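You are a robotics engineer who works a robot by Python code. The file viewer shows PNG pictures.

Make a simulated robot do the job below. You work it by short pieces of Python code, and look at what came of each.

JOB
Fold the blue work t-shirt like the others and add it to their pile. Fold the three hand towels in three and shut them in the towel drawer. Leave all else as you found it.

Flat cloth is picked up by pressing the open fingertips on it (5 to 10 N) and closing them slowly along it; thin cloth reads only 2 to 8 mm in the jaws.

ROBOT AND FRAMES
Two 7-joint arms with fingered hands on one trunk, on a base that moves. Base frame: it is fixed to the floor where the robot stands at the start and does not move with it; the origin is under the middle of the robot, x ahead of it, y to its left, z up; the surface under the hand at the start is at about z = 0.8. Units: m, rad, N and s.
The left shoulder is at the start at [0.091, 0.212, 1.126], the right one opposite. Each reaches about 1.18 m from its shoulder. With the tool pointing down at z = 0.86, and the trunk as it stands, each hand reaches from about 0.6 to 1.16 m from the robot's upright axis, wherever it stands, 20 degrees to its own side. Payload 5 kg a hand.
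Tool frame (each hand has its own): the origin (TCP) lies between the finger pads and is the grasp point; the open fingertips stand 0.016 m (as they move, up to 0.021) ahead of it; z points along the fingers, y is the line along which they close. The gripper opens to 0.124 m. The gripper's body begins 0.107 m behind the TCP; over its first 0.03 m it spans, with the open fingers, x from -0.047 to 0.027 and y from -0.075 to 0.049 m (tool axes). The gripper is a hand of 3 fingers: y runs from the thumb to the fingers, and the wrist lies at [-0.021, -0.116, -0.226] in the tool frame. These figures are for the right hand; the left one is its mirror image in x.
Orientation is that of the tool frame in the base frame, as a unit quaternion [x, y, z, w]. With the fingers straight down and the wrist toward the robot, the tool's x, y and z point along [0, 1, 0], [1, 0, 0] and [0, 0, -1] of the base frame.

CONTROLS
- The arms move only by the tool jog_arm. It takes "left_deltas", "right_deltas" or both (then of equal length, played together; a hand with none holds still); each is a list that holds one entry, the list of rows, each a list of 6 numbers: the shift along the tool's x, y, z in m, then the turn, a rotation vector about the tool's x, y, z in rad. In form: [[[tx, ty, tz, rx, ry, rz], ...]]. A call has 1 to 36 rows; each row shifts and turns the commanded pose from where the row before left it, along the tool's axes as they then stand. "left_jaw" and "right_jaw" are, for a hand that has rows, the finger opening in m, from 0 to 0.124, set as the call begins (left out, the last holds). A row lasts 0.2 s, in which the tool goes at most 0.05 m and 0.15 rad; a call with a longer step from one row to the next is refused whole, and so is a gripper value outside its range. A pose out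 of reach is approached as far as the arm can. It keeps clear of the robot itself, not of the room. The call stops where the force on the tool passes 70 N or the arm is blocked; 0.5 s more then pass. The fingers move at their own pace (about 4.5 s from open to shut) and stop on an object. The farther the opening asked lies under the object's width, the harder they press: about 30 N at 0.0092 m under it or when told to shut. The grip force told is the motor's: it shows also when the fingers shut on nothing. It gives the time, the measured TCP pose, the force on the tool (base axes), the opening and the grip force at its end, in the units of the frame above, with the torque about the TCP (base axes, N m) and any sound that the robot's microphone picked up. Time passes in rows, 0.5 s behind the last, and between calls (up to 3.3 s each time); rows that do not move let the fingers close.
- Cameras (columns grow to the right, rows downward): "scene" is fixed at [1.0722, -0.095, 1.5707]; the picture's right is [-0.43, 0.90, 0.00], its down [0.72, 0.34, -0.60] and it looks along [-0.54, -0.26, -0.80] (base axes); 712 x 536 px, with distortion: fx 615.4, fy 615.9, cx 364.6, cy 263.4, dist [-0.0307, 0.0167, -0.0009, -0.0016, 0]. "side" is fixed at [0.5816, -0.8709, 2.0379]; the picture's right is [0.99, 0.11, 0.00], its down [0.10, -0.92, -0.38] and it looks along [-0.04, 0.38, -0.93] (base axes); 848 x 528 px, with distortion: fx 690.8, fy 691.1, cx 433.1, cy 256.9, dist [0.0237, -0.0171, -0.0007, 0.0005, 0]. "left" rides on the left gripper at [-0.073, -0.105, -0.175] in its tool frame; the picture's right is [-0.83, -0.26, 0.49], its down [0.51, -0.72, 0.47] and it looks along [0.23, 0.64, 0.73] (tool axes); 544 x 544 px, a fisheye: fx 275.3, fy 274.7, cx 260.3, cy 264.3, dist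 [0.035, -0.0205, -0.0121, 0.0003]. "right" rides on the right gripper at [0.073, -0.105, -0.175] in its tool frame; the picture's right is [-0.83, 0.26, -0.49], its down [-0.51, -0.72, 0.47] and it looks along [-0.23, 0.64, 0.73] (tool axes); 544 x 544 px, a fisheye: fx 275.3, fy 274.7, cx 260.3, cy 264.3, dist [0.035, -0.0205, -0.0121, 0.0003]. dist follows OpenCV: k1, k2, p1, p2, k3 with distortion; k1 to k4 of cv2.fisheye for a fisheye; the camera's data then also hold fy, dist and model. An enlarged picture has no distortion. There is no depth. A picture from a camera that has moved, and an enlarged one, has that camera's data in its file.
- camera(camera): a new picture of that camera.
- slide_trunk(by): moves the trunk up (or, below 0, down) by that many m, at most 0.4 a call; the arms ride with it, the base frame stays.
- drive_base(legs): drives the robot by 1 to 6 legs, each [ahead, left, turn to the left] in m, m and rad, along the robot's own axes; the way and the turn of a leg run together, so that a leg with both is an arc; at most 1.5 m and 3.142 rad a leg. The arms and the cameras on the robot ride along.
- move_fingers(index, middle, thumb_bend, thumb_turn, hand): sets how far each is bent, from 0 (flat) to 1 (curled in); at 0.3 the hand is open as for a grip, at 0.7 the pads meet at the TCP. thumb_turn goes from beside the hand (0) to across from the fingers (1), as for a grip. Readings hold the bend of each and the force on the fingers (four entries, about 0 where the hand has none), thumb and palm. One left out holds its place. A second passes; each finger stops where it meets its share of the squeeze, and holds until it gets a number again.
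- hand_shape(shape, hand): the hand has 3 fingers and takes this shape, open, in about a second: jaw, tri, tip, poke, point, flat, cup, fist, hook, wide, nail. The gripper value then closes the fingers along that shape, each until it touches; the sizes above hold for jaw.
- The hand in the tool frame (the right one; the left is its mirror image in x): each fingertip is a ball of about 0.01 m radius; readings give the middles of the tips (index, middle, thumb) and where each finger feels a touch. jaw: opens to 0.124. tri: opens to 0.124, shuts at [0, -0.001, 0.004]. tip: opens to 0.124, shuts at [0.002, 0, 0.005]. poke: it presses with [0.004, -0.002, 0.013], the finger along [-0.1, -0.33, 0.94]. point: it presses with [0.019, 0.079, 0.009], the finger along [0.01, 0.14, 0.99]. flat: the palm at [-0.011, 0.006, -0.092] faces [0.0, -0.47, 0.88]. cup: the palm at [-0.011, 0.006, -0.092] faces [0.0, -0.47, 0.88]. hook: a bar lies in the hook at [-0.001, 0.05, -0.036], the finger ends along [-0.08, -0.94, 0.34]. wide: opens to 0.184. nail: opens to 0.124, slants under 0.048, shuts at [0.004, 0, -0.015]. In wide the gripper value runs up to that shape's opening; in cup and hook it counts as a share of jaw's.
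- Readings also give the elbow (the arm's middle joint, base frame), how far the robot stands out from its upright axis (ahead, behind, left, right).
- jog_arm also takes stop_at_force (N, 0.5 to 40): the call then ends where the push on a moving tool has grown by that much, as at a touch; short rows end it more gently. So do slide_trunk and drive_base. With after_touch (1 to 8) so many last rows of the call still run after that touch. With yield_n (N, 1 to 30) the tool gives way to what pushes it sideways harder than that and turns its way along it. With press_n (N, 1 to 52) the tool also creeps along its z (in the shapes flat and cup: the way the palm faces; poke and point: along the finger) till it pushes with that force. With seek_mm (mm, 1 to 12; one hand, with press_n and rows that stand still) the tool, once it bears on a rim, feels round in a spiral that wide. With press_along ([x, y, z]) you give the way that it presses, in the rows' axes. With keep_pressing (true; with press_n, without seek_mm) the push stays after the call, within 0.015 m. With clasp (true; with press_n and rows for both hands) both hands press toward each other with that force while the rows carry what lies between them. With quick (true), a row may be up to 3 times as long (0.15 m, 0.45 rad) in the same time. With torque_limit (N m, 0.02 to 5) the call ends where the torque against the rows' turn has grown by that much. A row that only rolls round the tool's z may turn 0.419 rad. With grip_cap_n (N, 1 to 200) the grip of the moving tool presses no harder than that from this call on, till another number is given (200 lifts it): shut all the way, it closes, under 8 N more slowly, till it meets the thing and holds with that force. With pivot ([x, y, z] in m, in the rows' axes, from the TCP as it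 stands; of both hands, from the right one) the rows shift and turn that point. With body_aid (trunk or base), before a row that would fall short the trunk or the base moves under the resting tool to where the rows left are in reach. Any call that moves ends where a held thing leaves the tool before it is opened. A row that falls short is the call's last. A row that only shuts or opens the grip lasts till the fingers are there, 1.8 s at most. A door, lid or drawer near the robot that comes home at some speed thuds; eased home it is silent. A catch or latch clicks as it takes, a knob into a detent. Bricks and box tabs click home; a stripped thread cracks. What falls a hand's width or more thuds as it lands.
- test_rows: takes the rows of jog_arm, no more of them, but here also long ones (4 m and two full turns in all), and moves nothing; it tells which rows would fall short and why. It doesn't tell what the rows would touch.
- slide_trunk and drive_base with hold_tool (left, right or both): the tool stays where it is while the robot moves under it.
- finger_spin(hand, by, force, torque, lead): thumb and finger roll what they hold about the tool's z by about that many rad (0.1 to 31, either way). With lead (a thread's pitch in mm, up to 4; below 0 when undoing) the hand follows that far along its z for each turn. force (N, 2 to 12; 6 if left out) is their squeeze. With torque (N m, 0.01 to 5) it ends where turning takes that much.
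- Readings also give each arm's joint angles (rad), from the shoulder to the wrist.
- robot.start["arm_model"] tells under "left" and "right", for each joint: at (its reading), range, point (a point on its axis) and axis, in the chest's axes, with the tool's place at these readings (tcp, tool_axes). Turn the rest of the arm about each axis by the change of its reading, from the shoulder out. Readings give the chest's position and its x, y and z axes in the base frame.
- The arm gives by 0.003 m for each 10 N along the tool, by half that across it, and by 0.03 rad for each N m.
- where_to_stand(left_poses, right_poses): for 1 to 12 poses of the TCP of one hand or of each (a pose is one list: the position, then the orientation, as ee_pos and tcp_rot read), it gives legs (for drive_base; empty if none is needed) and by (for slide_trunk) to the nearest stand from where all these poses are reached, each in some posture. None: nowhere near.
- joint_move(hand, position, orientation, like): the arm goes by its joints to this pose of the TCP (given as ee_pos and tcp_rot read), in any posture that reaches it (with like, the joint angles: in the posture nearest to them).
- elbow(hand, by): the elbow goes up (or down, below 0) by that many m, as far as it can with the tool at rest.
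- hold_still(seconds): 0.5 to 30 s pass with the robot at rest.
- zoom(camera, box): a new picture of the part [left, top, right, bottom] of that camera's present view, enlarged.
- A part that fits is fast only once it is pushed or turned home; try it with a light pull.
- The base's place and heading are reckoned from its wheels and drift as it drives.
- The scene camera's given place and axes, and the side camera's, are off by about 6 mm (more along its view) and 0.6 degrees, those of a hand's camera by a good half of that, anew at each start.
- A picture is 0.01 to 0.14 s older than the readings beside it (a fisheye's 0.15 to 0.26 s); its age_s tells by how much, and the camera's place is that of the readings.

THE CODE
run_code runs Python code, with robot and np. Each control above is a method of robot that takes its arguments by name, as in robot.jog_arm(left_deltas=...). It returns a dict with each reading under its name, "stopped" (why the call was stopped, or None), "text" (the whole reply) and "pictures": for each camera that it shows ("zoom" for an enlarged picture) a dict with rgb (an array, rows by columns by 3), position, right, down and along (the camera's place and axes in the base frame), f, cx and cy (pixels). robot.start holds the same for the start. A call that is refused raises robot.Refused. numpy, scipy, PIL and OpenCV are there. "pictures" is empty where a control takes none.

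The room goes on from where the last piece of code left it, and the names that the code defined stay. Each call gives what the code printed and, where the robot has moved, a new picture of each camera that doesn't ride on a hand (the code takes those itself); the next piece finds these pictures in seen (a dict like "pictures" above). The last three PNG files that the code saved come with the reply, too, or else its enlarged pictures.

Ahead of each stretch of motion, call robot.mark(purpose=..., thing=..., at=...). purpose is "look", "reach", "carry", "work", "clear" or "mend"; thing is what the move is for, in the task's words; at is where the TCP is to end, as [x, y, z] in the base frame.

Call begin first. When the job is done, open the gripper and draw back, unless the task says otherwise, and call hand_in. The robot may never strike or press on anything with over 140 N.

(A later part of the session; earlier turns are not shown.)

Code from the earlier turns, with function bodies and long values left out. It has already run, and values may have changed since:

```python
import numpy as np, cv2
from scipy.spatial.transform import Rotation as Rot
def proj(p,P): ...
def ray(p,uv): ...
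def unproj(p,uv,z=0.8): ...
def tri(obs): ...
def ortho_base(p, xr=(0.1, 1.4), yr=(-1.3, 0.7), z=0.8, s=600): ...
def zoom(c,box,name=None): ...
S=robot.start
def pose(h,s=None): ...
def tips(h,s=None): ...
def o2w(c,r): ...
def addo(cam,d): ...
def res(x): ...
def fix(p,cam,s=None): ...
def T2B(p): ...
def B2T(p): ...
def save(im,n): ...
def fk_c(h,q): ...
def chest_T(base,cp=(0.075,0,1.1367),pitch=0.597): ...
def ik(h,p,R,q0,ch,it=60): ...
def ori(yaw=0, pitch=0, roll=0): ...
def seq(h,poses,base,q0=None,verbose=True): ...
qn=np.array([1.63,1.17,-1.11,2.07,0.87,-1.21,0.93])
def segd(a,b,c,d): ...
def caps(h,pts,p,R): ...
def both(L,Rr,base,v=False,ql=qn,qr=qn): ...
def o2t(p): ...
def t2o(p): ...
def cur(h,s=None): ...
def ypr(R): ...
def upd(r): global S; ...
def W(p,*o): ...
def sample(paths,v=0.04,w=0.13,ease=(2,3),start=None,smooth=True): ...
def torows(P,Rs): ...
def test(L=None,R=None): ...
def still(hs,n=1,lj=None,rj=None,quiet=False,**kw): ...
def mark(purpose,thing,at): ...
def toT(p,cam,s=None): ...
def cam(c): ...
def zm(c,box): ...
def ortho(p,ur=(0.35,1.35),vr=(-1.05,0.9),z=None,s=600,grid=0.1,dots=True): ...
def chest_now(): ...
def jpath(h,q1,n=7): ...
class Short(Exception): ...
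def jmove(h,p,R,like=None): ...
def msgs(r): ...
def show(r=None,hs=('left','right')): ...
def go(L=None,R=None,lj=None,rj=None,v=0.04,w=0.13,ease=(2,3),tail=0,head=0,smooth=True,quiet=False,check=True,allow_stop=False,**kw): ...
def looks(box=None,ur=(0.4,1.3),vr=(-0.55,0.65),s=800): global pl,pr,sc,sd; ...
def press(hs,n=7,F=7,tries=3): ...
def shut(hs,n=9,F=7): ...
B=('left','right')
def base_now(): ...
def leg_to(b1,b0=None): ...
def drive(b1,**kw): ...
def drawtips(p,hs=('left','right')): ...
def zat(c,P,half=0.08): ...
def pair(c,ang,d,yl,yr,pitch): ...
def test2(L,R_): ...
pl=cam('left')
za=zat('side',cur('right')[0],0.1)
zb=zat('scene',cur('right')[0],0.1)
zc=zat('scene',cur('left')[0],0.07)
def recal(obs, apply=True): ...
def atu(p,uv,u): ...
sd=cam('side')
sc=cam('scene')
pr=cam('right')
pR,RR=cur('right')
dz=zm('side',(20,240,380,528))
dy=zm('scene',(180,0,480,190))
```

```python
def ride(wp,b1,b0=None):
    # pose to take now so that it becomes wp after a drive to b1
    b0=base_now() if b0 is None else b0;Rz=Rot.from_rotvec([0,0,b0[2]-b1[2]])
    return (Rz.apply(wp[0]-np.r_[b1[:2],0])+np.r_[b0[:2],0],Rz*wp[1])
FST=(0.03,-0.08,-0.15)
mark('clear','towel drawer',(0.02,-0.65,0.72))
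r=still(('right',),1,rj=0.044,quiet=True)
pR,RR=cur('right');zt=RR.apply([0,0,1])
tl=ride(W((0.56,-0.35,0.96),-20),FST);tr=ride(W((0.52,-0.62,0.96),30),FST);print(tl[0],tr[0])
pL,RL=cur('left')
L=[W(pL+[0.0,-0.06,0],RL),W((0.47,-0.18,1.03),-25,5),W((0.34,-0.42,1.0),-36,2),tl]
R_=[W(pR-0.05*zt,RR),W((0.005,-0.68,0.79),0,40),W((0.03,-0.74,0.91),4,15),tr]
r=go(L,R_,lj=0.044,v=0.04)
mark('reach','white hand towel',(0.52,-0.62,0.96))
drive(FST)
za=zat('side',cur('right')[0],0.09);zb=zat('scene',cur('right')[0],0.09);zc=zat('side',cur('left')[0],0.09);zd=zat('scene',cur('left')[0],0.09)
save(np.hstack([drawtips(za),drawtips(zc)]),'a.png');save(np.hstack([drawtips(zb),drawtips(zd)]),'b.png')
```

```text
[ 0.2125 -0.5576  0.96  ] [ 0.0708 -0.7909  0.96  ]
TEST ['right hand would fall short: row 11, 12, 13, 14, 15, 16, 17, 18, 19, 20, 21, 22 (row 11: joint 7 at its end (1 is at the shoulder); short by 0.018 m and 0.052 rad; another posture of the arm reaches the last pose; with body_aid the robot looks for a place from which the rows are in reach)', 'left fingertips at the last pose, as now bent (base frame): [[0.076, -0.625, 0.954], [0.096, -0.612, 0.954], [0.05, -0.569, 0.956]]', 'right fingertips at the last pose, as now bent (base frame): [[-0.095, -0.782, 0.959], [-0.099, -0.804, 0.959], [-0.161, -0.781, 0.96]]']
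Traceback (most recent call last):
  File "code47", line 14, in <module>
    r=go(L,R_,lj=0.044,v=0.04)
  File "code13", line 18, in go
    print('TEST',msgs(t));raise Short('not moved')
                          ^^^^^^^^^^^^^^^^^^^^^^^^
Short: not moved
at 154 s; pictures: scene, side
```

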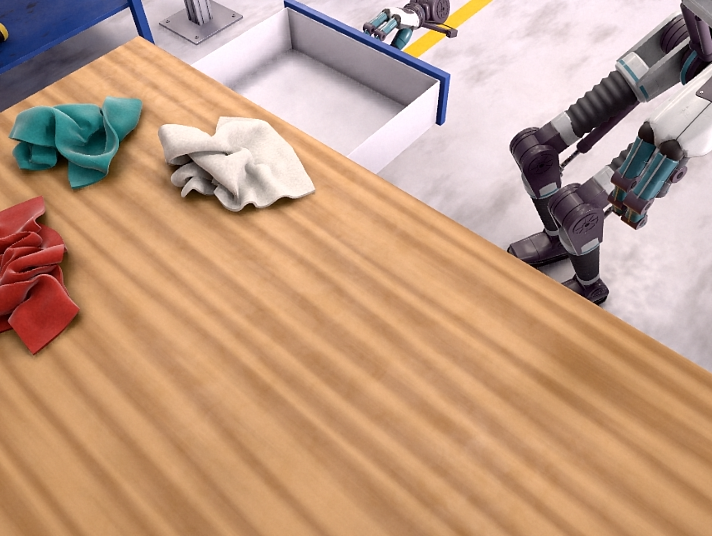

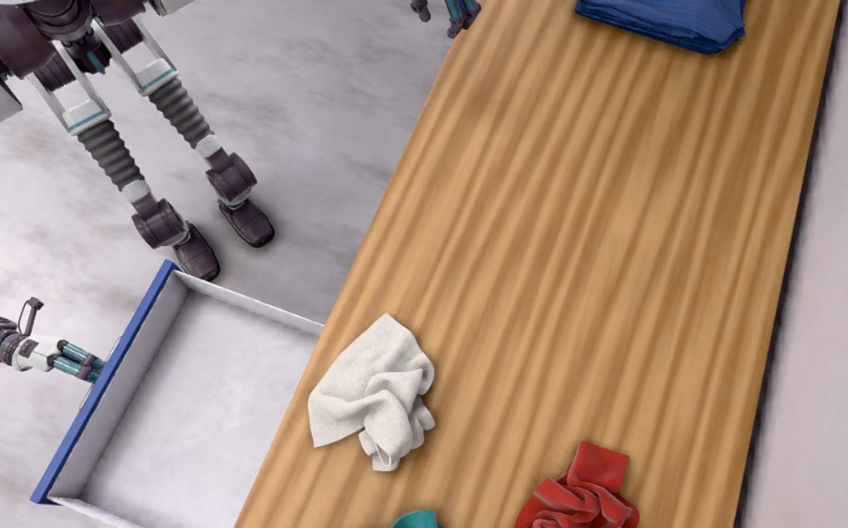

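```python
show()
def tgo(L=None,R=None,v=0.04,w=0.13):
    paths={h:p for h,p in(('left',L),('right',R)) if p};sm=sample(paths,v,w)
    rows={h:torows(*sm[h]) for h in sm};n=len(next(iter(rows.values())))
    if n>36:
        idx=np.round(np.linspace(0,n,37)).astype(int);rows={h:torows(sm[h][0][idx],sm[h][1][idx]) for h in sm}
    t=robot.test_rows(**{h+'_deltas':[rows[h]] for h in rows});m=[x[:170] for x in msgs(t) if 'fingertips at' not in x];return n,m
pR,RR=cur('right');zt=RR.apply([0,0,1])
for y1,p1,y2,p2 in[(20,50,25,25),(30,55,35,30),(-20,45,-25,15),(0,58,0,45),(10,58,20,45),(-15,55,-30,35)]:
    print((y1,p1,y2,p2),tgo(None,[W(pR-0.05*zt,RR),W((0.005,-0.68,0.79),y1,p1),W((0.03,-0.74,0.91),y2,p2),tr]),tgo(None,[W(pR-0.05*zt,RR),W((0.005,-0.68,0.79),y1,p1),W((0.03,-0.74,0.91),y2,p2)]))
```

```text
left [0.493 0.103 1.051] [-11.8   5.3   0.1] F [0.3 0.2 0.3] w 0.041 g 0.1 ff [0.0, 0.1, 0.0, 0.1, 0.1, 0.1] q [ 1.38  2.28 -0.73  2.42  1.44 -0.79  0.94]
  right [ 0.071 -0.649  0.677] [-1.  60.3  0.4] F [-3.4 -0.  -0.9] w 0.0456 g 0.0 ff [3.1, 0.1, 0.0, 0.1, 0.0, 0.0] q [ 0.97  1.47 -1.52  2.01 -1.94 -1.09  2.85]
(20, 50, 25, 25) (15, ['right hand would fall short: row 7, 8, 9, 10, 11, 12, 13, 14, 15 (row 7: joint 2, 7 at its end (1 is at the shoulder); short by 0.033 m and 0.105 rad; another posture of ']) (11, ['right hand would fall short: row 7, 8, 9, 10, 11 (row 7: joint 2, 7 at its end (1 is at the shoulder); short by 0.02 m and 0.07 rad; another posture of the arm reaches th'])
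(30, 55, 35, 30) (17, ['right hand would fall short: row 8, 9, 10, 11, 12, 13, 14, 15, 16 (row 8: joint 2, 7 at its end (1 is at the shoulder); short by 0.044 m and 0.122 rad; another posture of']) (12, ['right hand would fall short: row 8, 9, 10, 11, 12 (row 8: joint 2, 7 at its end (1 is at the shoulder); short by 0.019 m and 0.07 rad; another posture of the arm reaches '])
(-20, 45, -25, 15) (16, ['right hand would fall short: row 7, 8, 9 (row 7: joint 4 at its end (1 is at the shoulder); short by 0.009 m and 0.035 rad; another posture of the arm reaches the last po']) (12, ['right hand would fall short: row 8, 9, 10, 11 (row 8: joint 4 at its end (1 is at the shoulder); short by 0.02 m and 0.087 rad; another posture of the arm reaches the las'])
(0, 58, 0, 45) (16, ['right hand would fall short: row 7, 8, 9, 10, 11, 12, 13, 14, 15 (row 7: joint 7 at its end (1 is at the shoulder); short by 0.021 m and 0.035 rad; another posture of the']) (10, ['right hand would fall short: row 7, 8, 9, 10 (row 7: joint 7 at its end (1 is at the shoulder); short by 0.005 m and 0.0 rad; another posture of the arm reaches the last '])
(10, 58, 20, 45) (16, ['right hand would fall short: row 7, 8, 9, 10, 11, 12, 13, 14, 15 (row 7: joint 2, 7 at its end (1 is at the shoulder); short by 0.044 m and 0.087 rad; another posture of ']) (10, ['right hand would fall short: row 7, 8, 9, 10 (row 7: joint 2, 7 at its end (1 is at the shoulder); short by 0.023 m and 0.052 rad; another posture of the arm reaches the '])
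(-15, 55, -30, 35) (17, ['right hand would fall short: row 7, 8 (row 7: joint 4 at its end (1 is at the shoulder); short by 0.007 m and 0.017 rad; another posture of the arm reaches the last pose;']) (10, ['right hand would fall short: row 8, 9, 10 (row 8: joint 4 at its end (1 is at the shoulder); short by 0.029 m and 0.087 rad; the last pose is in reach with the trunk move'])
at 154 s; pictures: scene, side
```

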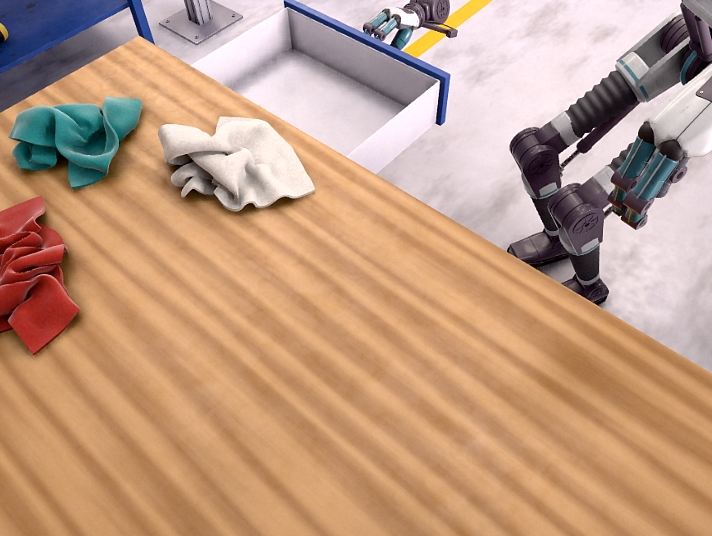

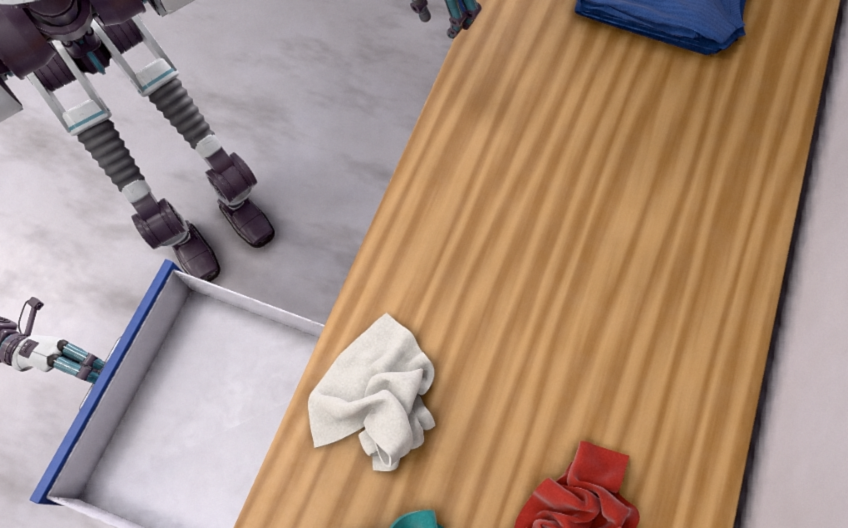

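```python
pL,RL=cur('left')
L=[W(pL+[0.0,-0.06,0],RL),W((0.47,-0.18,1.03),-25,5),W((0.34,-0.42,1.0),-36,2),tl]
good=None
for y1,p1,v1,y2,p2,v2 in[(-20,45,-0.73,-22,15,-0.81),(-25,45,-0.75,-25,15,-0.83),(-15,45,-0.73,-15,15,-0.80)]:
    R_=[W(pR-0.05*zt,RR),W((0.005,v1,0.79),y1,p1),W((0.035,v2,0.90),y2,p2),tr]
    n,m=tgo(L,R_);print(n,m)
    if m==['every row is in reach']: good=R_;break
if good:
    mark('reach','white hand towel',tr[0])
    r=go(L,good,lj=0.044,v=0.04)
    mark('reach','white hand towel',(0.52,-0.62,0.96))
    drive(FST)
    za=zat('side',cur('right')[0],0.09);zb=zat('scene',cur('right')[0],0.09);zc=zat('side',cur('left')[0],0.09);zd=zat('scene',cur('left')[0],0.09)
    save(np.hstack([drawtips(za),drawtips(zc)]),'a.png');save(np.hstack([drawtips(zb),drawtips(zd)]),'b.png')
```

```text
22 ['every row is in reach']
rows 22
stopped: None | t 161.2 | []
  left [ 0.213 -0.557  0.959] [-42.8  -0.1   0. ] F [ 0.3 -0.1  0.4] w 0.0448 g 0.0 ff [0.0, 0.1, 0.0, 0.0, 0.0, 0.1] q [ 2.31  0.23 -1.54  2.12  1.08 -1.63  1.67]
  right [ 0.07  -0.789  0.964] [ 7.2 -0.3 -0. ] F [0.3 0.2 0.4] w 0.0446 g 0.0 ff [0.0, 0.1, 0.1, 0.0, 0.0, 0.0] q [ 0.74  2.13 -0.39  2.09 -0.7   0.57  2.42]
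stopped: None | t 163.4 | []
  left [ 0.563 -0.349  0.959] [-19.9   0.1   0.1] F [-0.3  0.1  0.6] w 0.0448 g 0.1 ff [0.1, 0.0, 0.1, 0.0, 0.1, 0.0] q [ 2.31  0.23 -1.54  2.12  1.07 -1.63  1.68]
  right [ 0.521 -0.618  0.964] [30.  -0.2  0. ] F [-0.1  0.3  0.2] w 0.0446 g 0.0 ff [0.0, 0.1, 0.0, 0.0, 0.0, 0.0] q [ 0.74  2.13 -0.39  2.09 -0.7   0.57  2.42]
base [ 0.0295 -0.0802 -0.1487]
at 163 s; pictures: scene, side, a.png, b.png
```

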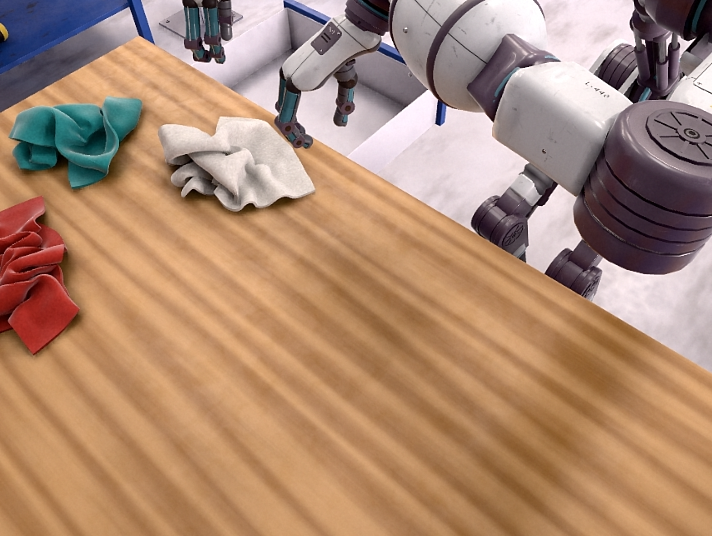

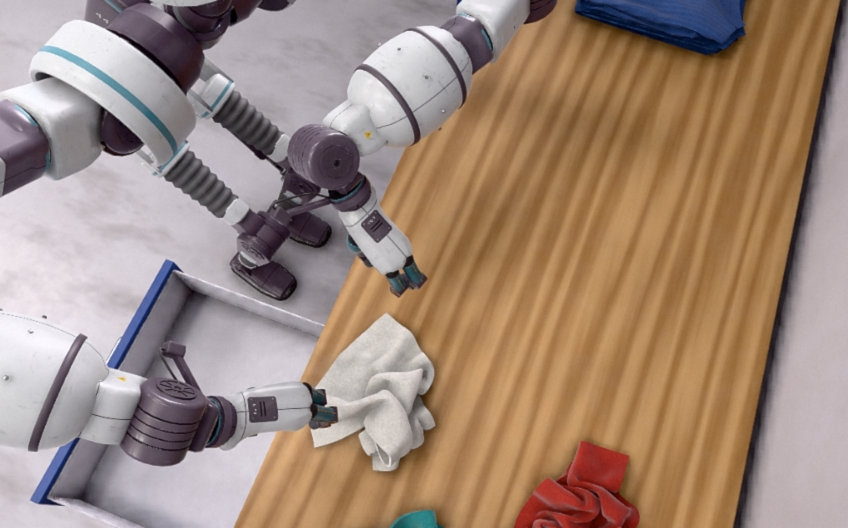

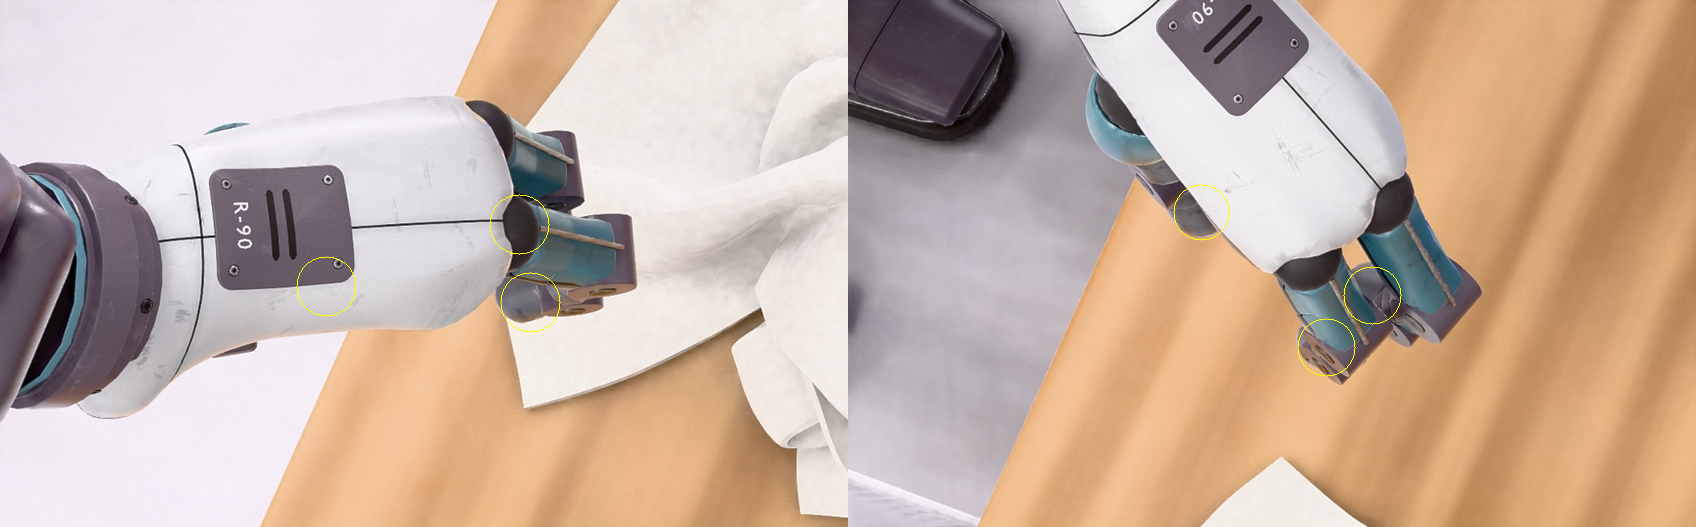

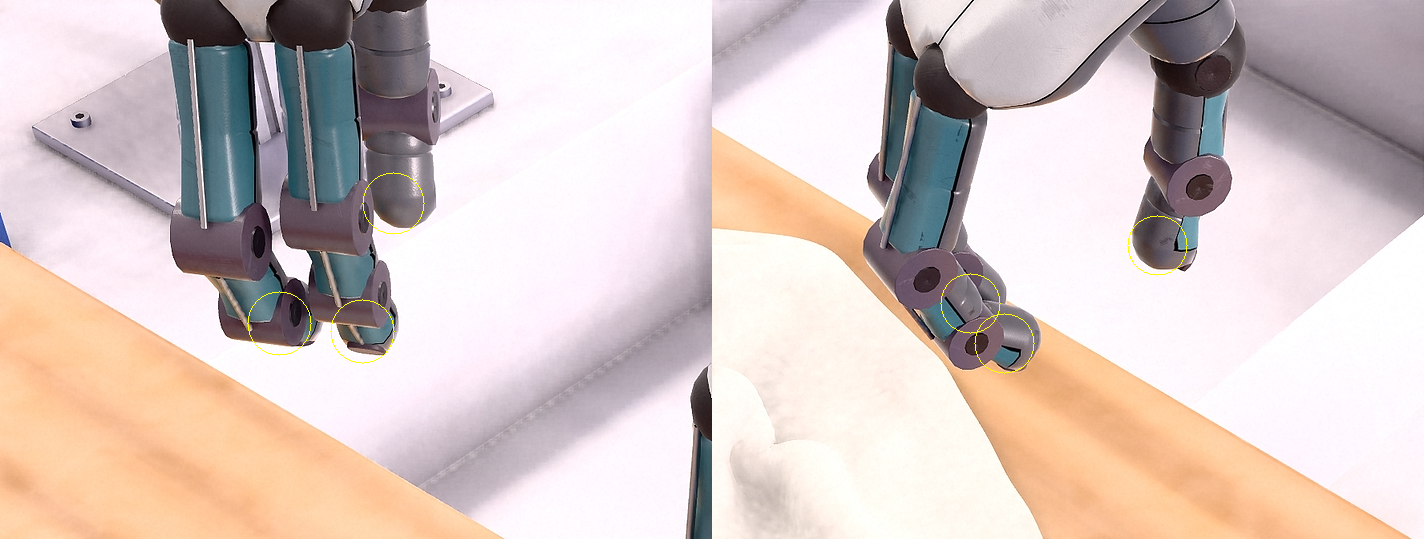

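```python
recal([(za,'right',1,(526,294)),(zb,'right',2,(404,197)),(zb,'right',0,(369,324)),(zd,'left',2,(1164-712,241)),(zd,'left',1,(1010-712,340)),(zc,'left',2,(1200-848,208))])
for q0 in[qn,[0.9,1.6,-0.4,2.1,1.0,-1.0,0.6]]:
    q1,e,pts=ik('right',(0.536,-0.607,0.90),ori(36),q0,chest_now());print(q1,e);jpath('right',q1)
```

```text
recal [-0.0006  0.0033 -0.0037  0.001 ] rms 0.22704556728679146
[ 1.5862  1.6455 -1.007   2.0544  1.8669 -0.9386 -0.4566] 6.50333926369705e-16
[ 0.519 -0.617  0.965] [29.7 -0.1 -0.1] elbow [ 0.02 -0.71  1.37]
[ 0.582 -0.619  1.014] [28.7 22.1 -5.8] elbow [-0.01 -0.72  1.33]
[ 0.622 -0.669  1.048] [ 21.2  34.7 -13. ] elbow [-0.02 -0.74  1.29]
[ 0.63  -0.725  1.034] [ 10.7  34.6 -15.9] elbow [-0.03 -0.75  1.24]
[ 0.612 -0.74   0.98 ] [  5.8  23.4 -15.3] elbow [-0.02 -0.76  1.2 ]
[ 0.578 -0.695  0.922] [ 13.7   8.  -10.5] elbow [-0.01 -0.77  1.17]
[ 0.536 -0.607  0.9  ] [36. -0. -0.] elbow [ 0.02 -0.77  1.14]
[ 1.156   1.6844 -0.6165  2.0543  1.9126 -0.8823 -0.4801] 3.8956806801599406e-16
[ 0.519 -0.617  0.965] [29.7 -0.1 -0.1] elbow [ 0.02 -0.71  1.37]
[ 0.587 -0.605  1.01 ] [30.5 20.9 -5.4] elbow [ 0.01 -0.72  1.34]
[ 0.634 -0.642  1.042] [ 24.6  32.7 -13. ] elbow [ 0.   -0.73  1.3 ]
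[ 0.647 -0.694  1.032] [ 15.3  32.6 -16.9] elbow [-0.   -0.75  1.27]
[ 0.627 -0.716  0.982] [ 10.1  21.9 -16.6] elbow [ 0.   -0.76  1.23]
[ 0.586 -0.684  0.925] [ 16.2   7.2 -11.4] elbow [ 0.01 -0.77  1.2 ]
[ 0.536 -0.607  0.9  ] [36. -0. -0.] elbow [ 0.02 -0.77  1.17]
at 163 s; pictures: none, as the robot has not moved
```

```python
mark('reach','white hand towel',(0.540,-0.603,0.823))
q1,e,pts=ik('right',(0.536,-0.607,0.90),ori(36),qn,chest_now())
jmove('right',(0.536,-0.607,0.90),ori(36),q1)
r=go([W((0.574,-0.397,0.88),-20),W((0.576,-0.404,0.833),-20,2)],[W((0.539,-0.604,0.865),37),W((0.540,-0.603,0.833),37,2)],v=0.03)
ok=press(B,n=8)
def looks2(P,half=0.15):
    global pl,pr,sd,sc,zs_,zc_
    pl=cam('left');pr=cam('right');sd=cam('side');sc=cam('scene')
    save(np.hstack([pl['rgb'],pr['rgb']]),'a.png');zs_=zat('side',P,half);zc_=zat('scene',P,half);save(zs_['rgb'],'b.png');save(zc_['rgb'],'c.png')
looks2((0.57,-0.5,0.83))
```

```text
stopped: None | t 168.4 | []
  right [ 0.537 -0.607  0.9  ] [35.8  0.3 -0.2] F [-0.1  0.4  0.3] w 0.0448 g 0.0 ff [0.0, 0.1, 0.0, 0.0, 0.0, 0.0] q [ 1.52  1.65 -0.95  2.06  1.87 -0.92 -0.46]
rows 8
stopped: None | t 170.5 | []
  left [ 0.576 -0.403  0.833] [-20.1   1.9  -0.4] F [0.4 0.1 0.4] w 0.0448 g 0.0 ff [0.0, 0.0, 0.0, 0.1, 0.1, 0.0] q [ 2.16  0.12 -1.71  1.99  0.83 -1.54  1.74]
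  right [ 0.539 -0.603  0.834] [37.3  1.8  0.2] F [-0.1  0.4  1.3] w 0.0448 g 0.0 ff [0.0, 0.0, 0.0, 0.0, 0.0, 0.1] q [ 1.44  1.64 -1.02  2.04  1.88 -0.78 -0.56]
stopped: None | t 174.7 | []
  left [ 0.577 -0.404  0.818] [-20.1   2.   -0.3] F [ 1.  -1.1  5.6] w 0.037 g 3.6 ff [0.0, 0.0, 0.0, 0.0, 0.0, 0.0] q [ 2.14  0.12 -1.73  1.98  0.8  -1.53  1.74]
  right [ 0.539 -0.602  0.824] [37.4  2.1  0.1] F [-0.5 -0.1  6. ] w 0.0437 g 0.0 ff [0.0, 0.0, 0.0, 0.1, 0.0, 0.0] q [ 1.43  1.63 -1.03  2.04  1.87 -0.76 -0.57]
at 175 s; pictures: scene, side, a.png, b.png, c.png
```

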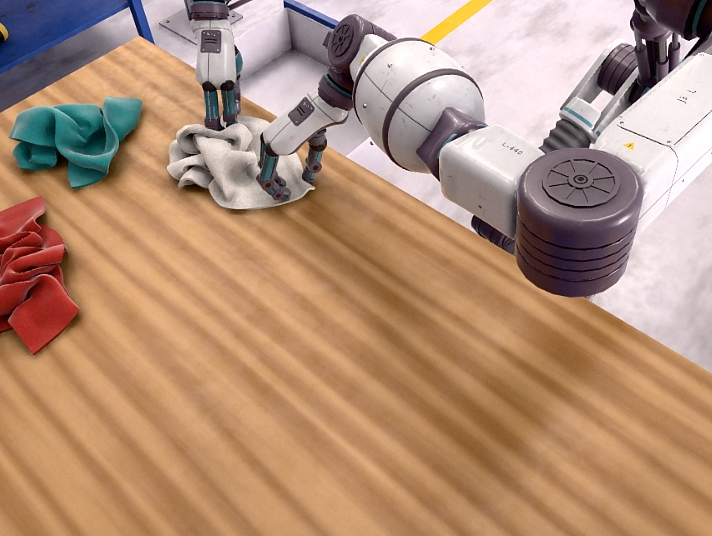

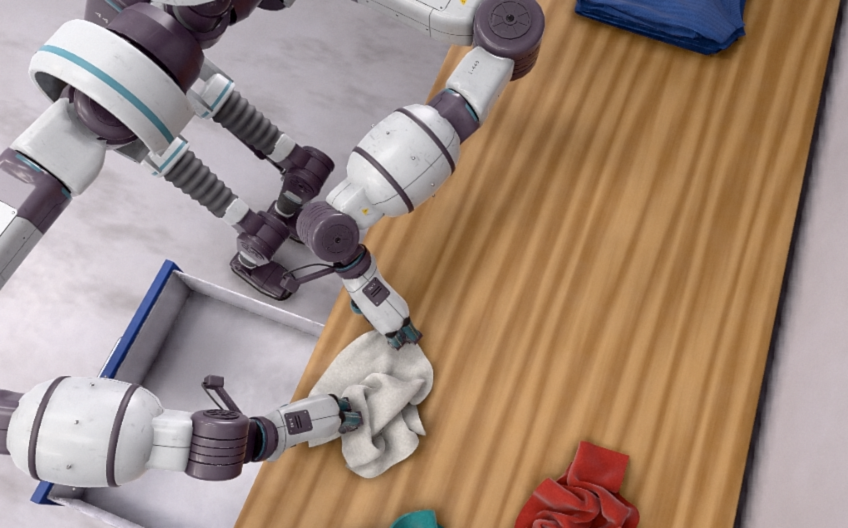

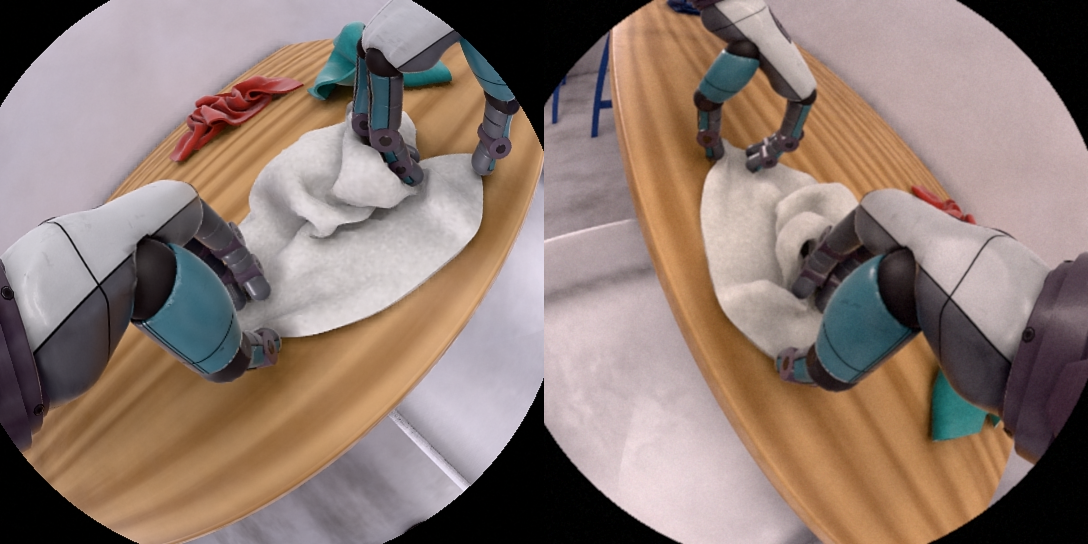

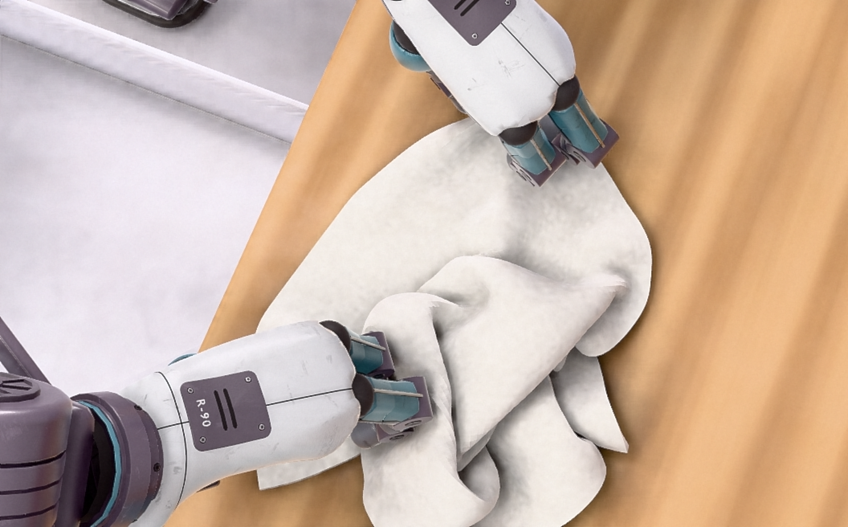

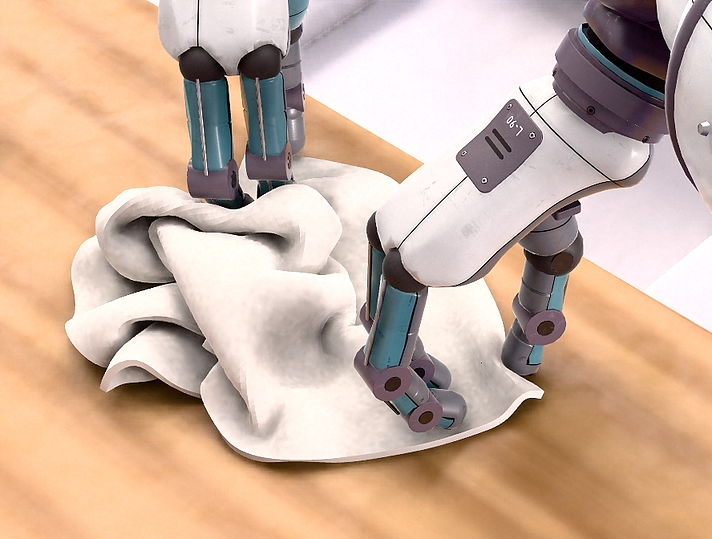

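```python
mark('work','white hand towel',(0.577,-0.404,0.82))
shut(B,n=10)
save(zat('scene',(0.57,-0.5,0.83),0.12)['rgb'],'d.png')
mark('carry','white hand towel',(0.64,-0.33,1.02))
r=go([W((0.578,-0.40,0.87),-18),W((0.61,-0.365,1.0),-5)],[W((0.546,-0.604,0.87),33),W((0.60,-0.592,1.0),8)],v=0.025,ease=(3,2))
looks2((0.6,-0.48,0.92),0.18)
```

```text
stopped: None | t 179.3 | []
  left [ 0.577 -0.404  0.82 ] [-20.1   2.1  -0.4] F [1.6 0.3 6.9] w 0.0046 g 30.0 ff [0.0, 0.0, 0.1, 0.1, 0.0, 0.1] q [ 2.14  0.12 -1.72  1.98  0.8  -1.53  1.74]
  right [ 0.54  -0.602  0.823] [37.4  1.9  0.2] F [-0.7  0.4  8.6] w 0.0 g 29.9 ff [0.0, 0.0, 0.0, 0.0, 0.0, 0.0] q [ 1.43  1.63 -1.03  2.03  1.87 -0.76 -0.56]
rows 11
stopped: None | t 181.9 | []
  left [ 0.61  -0.366  0.996] [-4.8 -0.1  0.3] F [ 0.5 -0.1 -0.2] w 0.0046 g 30.2 ff [0.0, 0.0, 0.0, 0.0, 0.0, 0.0] q [ 2.37  0.16 -1.54  1.94  1.16 -1.73  1.8 ]
  right [ 0.6   -0.594  0.997] [ 7.7 -0.1 -0.1] F [0.1 0.3 0.5] w 0.0 g 3.2 ff [0.0, 0.0, 0.1, 0.0, 0.1, 0.1] q [ 1.65  1.48 -0.78  2.08  1.46 -1.21  0.31]
at 182 s; pictures: scene, side, a.png, b.png, c.png
```

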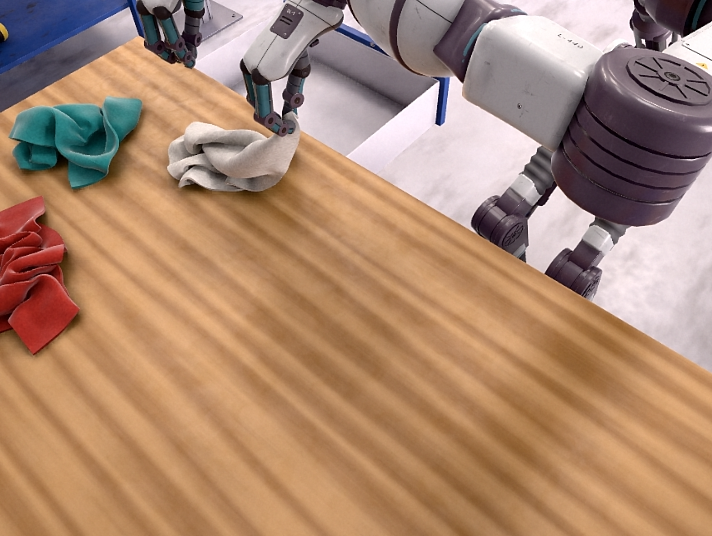

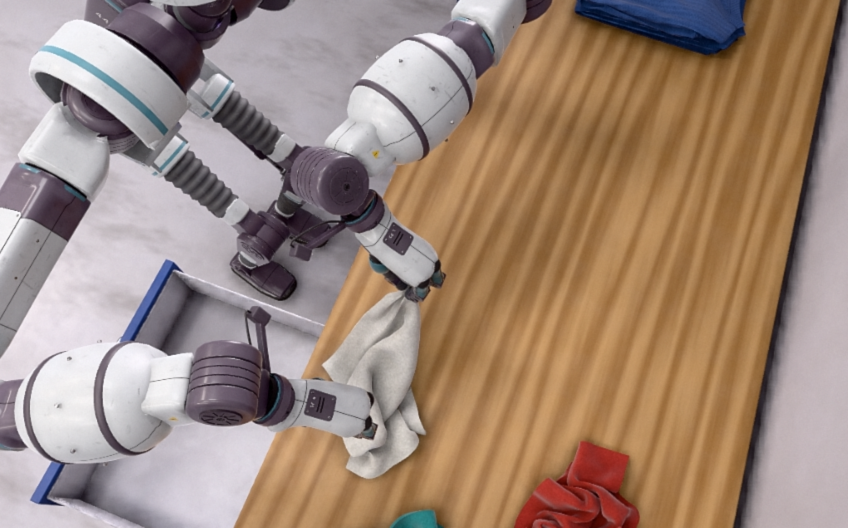

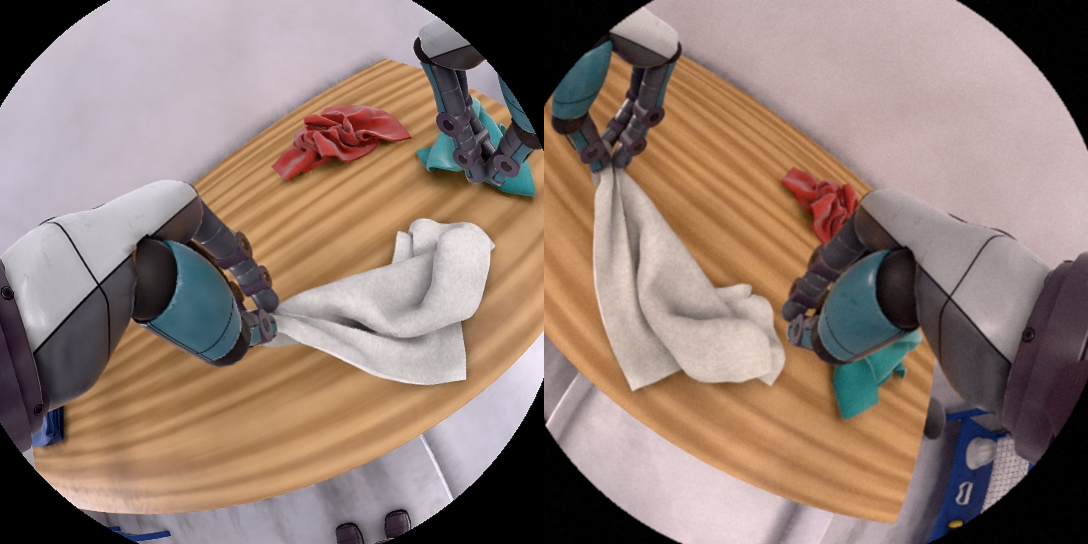

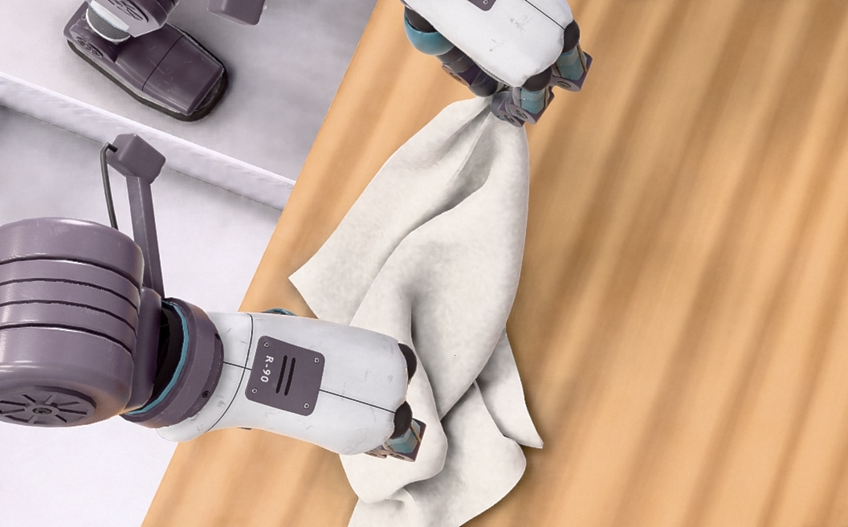

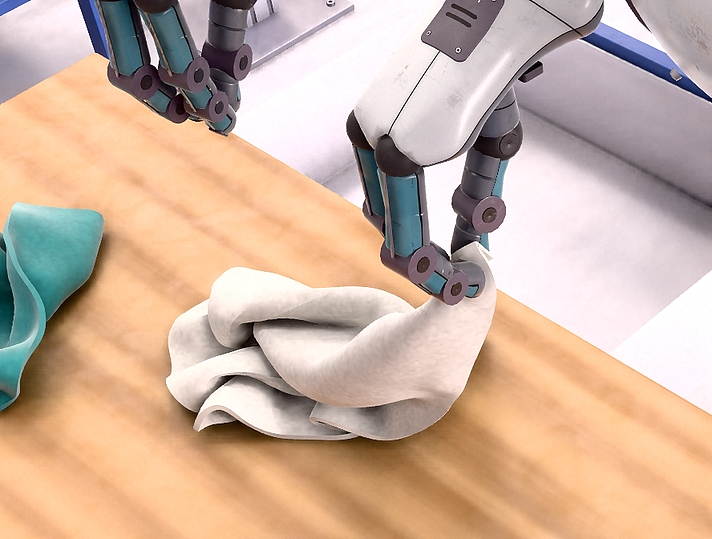

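View /workdir/runs/start0/d.png

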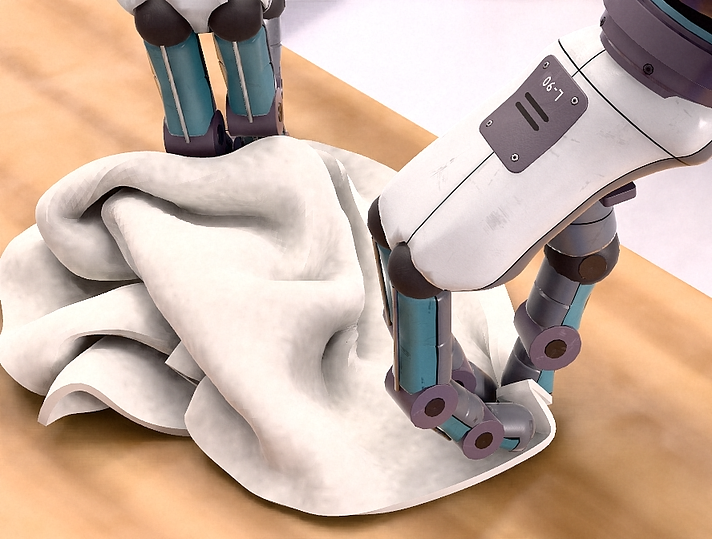

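```python
e1=zm('left',(370,270,520,420));e2=zm('right',(30,290,180,440));save(np.hstack([e1['rgb'],e2['rgb']]),'a.png')
print(tri([(zs_,(289,279)),(pl,(465,380)),(pr,(634-544,390))]))
save(zm('left',(200,270,330,400))['rgb'],'b.png')
```

```text
(array([ 0.4918, -0.5028,  0.8009]), [0.0013913047927392006, 0.0024144529169045866, 0.003744770858463226])
at 182 s; pictures: a.png, b.png
```

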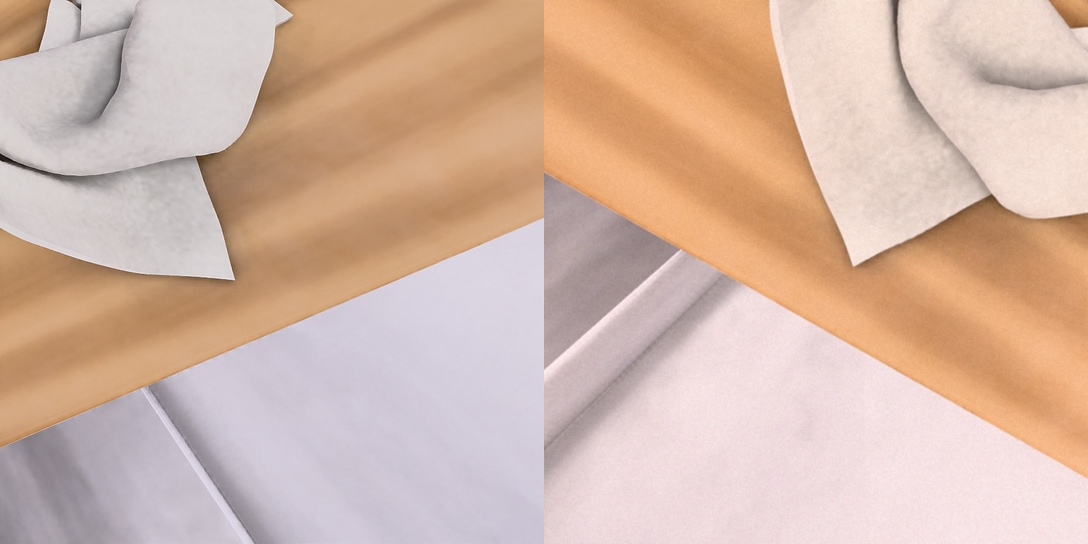

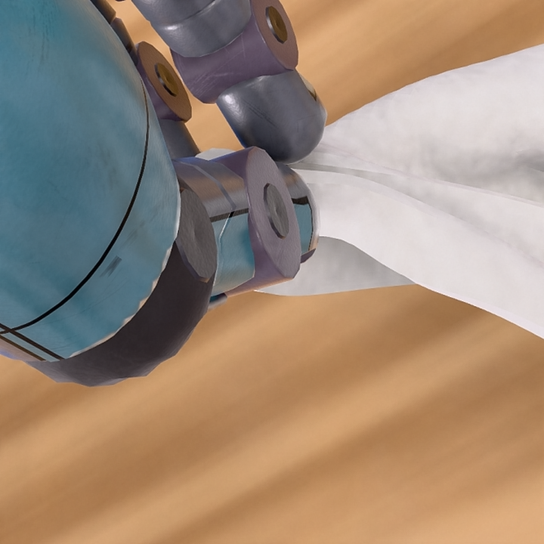

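```python
save(np.hstack([ortho(p,(0.44,0.68),(-0.64,-0.40),z=0.806,s=2200,grid=0.02) for p in(e1,e2,zs_)]),'a.png')
```

```text
at 182 s; pictures: a.png
```

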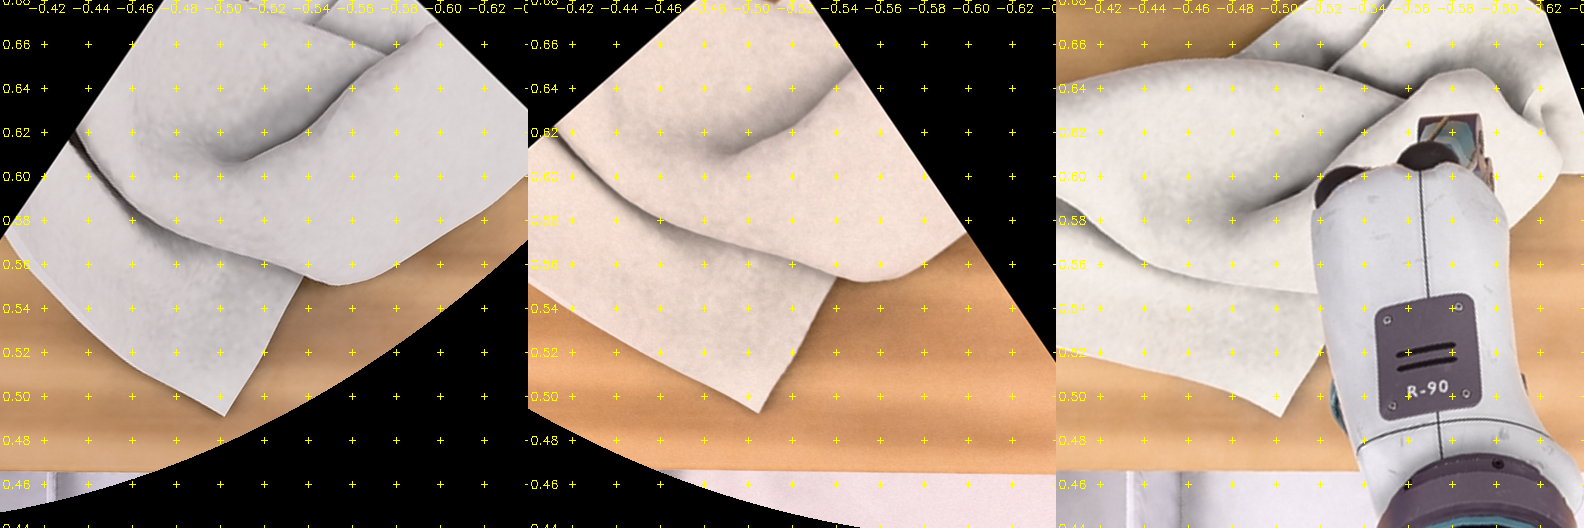

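```python
mark('mend','white hand towel',(0.5215,-0.490,0.82))
L=[W((0.605,-0.32,0.955),-15),W((0.60,-0.295,0.915),-22),W((0.60,-0.293,0.905),-24)]
R_=[W((0.535,-0.535,0.945),-10,2),W((0.503,-0.485,0.865),-24,4),W((0.5215,-0.490,0.828),-26,4)]
r=go(L,R_,rj=0.038,v=[0.03,0.025,0.015])
ok=press(('right',),n=8)
looks2((0.55,-0.47,0.83),0.1)
```

```text
TEST ['right hand would fall short: row 7, 8, 9 (row 7: joint 4 at its end (1 is at the shoulder); short by 0.015 m and 0.035 rad; the last pose is in reach with the trunk moved by 0.05 m; with body_aid the robot looks for a place from which the rows are in reach)', 'left fingertips at the last pose, as now bent (base frame): [[0.51, -0.45, 0.901], [0.524, -0.426, 0.903], [0.5, -0.431, 0.904]]', 'right fingertips at the last pose, as now bent (base frame): [[0.395, -0.604, 0.824], [0.377, -0.622, 0.824], [0.378, -0.603, 0.825]]']
Traceback (most recent call last):
  File "code55", line 5, in <module>
    r=go(L,R_,rj=0.038,v=[0.03,0.025,0.015])
  File "code13", line 18, in go
    print('TEST',msgs(t));raise Short('not moved')
                          ^^^^^^^^^^^^^^^^^^^^^^^^
Short: not moved
at 182 s; pictures: scene, side
```

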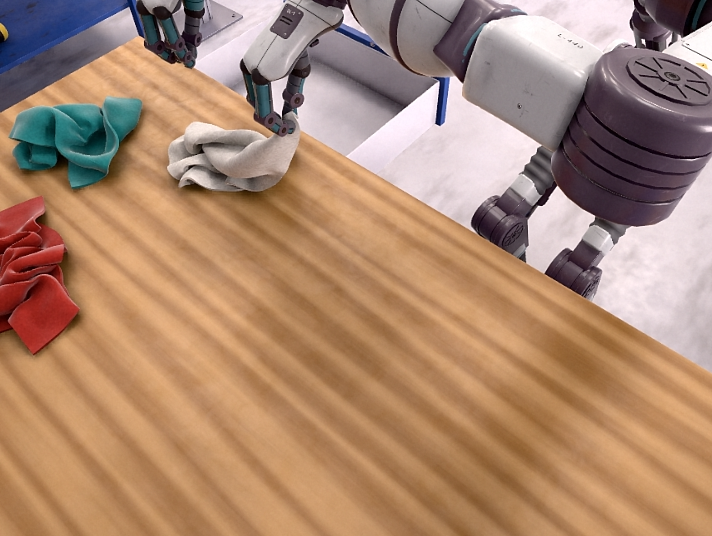

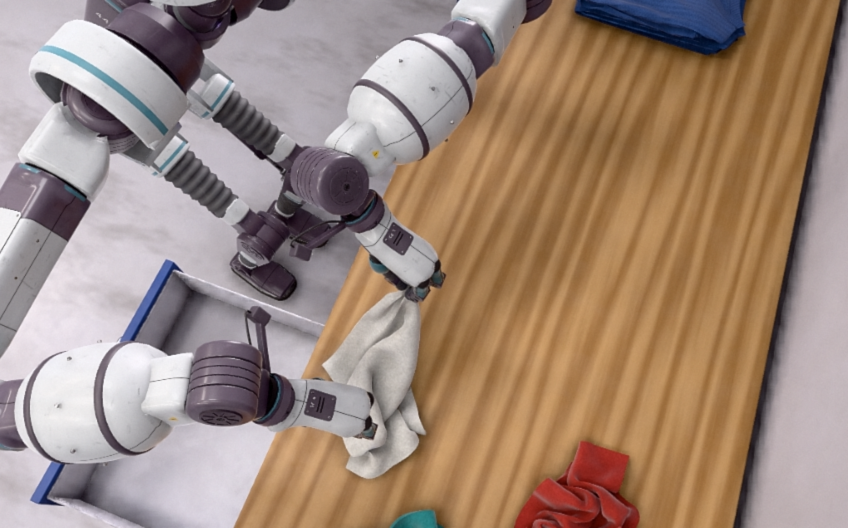

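```python
good=None
for yw,du in[(-20,0.012),(-15,0.012),(-10,0.01),(-5,0.01)]:
    R_=[W((0.55,-0.545,0.945),-3,0),W((0.5225-du,-0.492,0.862),yw+2,2),W((0.5225,-0.491,0.828),yw,4)]
    n,m=tgo(L,R_,v=[0.03,0.025,0.015]);print(yw,n,m)
    if m==['every row is in reach']: good=R_;break
if good:
    mark('mend','white hand towel',(0.5225,-0.491,0.82))
    r=go(L,good,rj=0.038,v=[0.03,0.025,0.015])
    ok=press(('right',),n=8)
    looks2((0.55,-0.47,0.83),0.1)
```

```text
-20 13 ['right hand would fall short: row 9 (row 9: joint 4 at its end (1 is at the shoulder); short by 0.016 m and 0.052 rad; another posture of the arm reaches the last pose; wi']
-15 13 ['every row is in reach']
rows 13
stopped: None | t 185.4 | []
  left [ 0.6   -0.293  0.906] [-23.9   0.1   0.1] F [ 0.3 -0.   0.2] w 0.0005 g 30.1 ff [0.1, 0.0, 0.0, 0.0, 0.1, 0.0] q [ 2.26  0.39 -1.64  2.18  0.97 -1.48  1.57]
  right [ 0.522 -0.49   0.828] [-14.6   3.7   0.1] F [0.1 0.2 0.8] w 0.0367 g 0.0 ff [0.0, 0.0, 0.0, 0.1, 0.1, 0.1] q [ 1.36  1.52 -0.98  2.5   0.7  -1.18  1.25]
stopped: None | t 187.8 | []
  right [ 0.522 -0.49   0.82 ] [-14.7   3.7   0.1] F [-0.3  0.3  7.6] w 0.0392 g 0.0 ff [0.0, 0.1, 0.0, 0.1, 1.9, 0.0] q [ 1.35  1.51 -0.99  2.49  0.68 -1.17  1.26]
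at 188 s; pictures: scene, side, a.png, b.png, c.png
```

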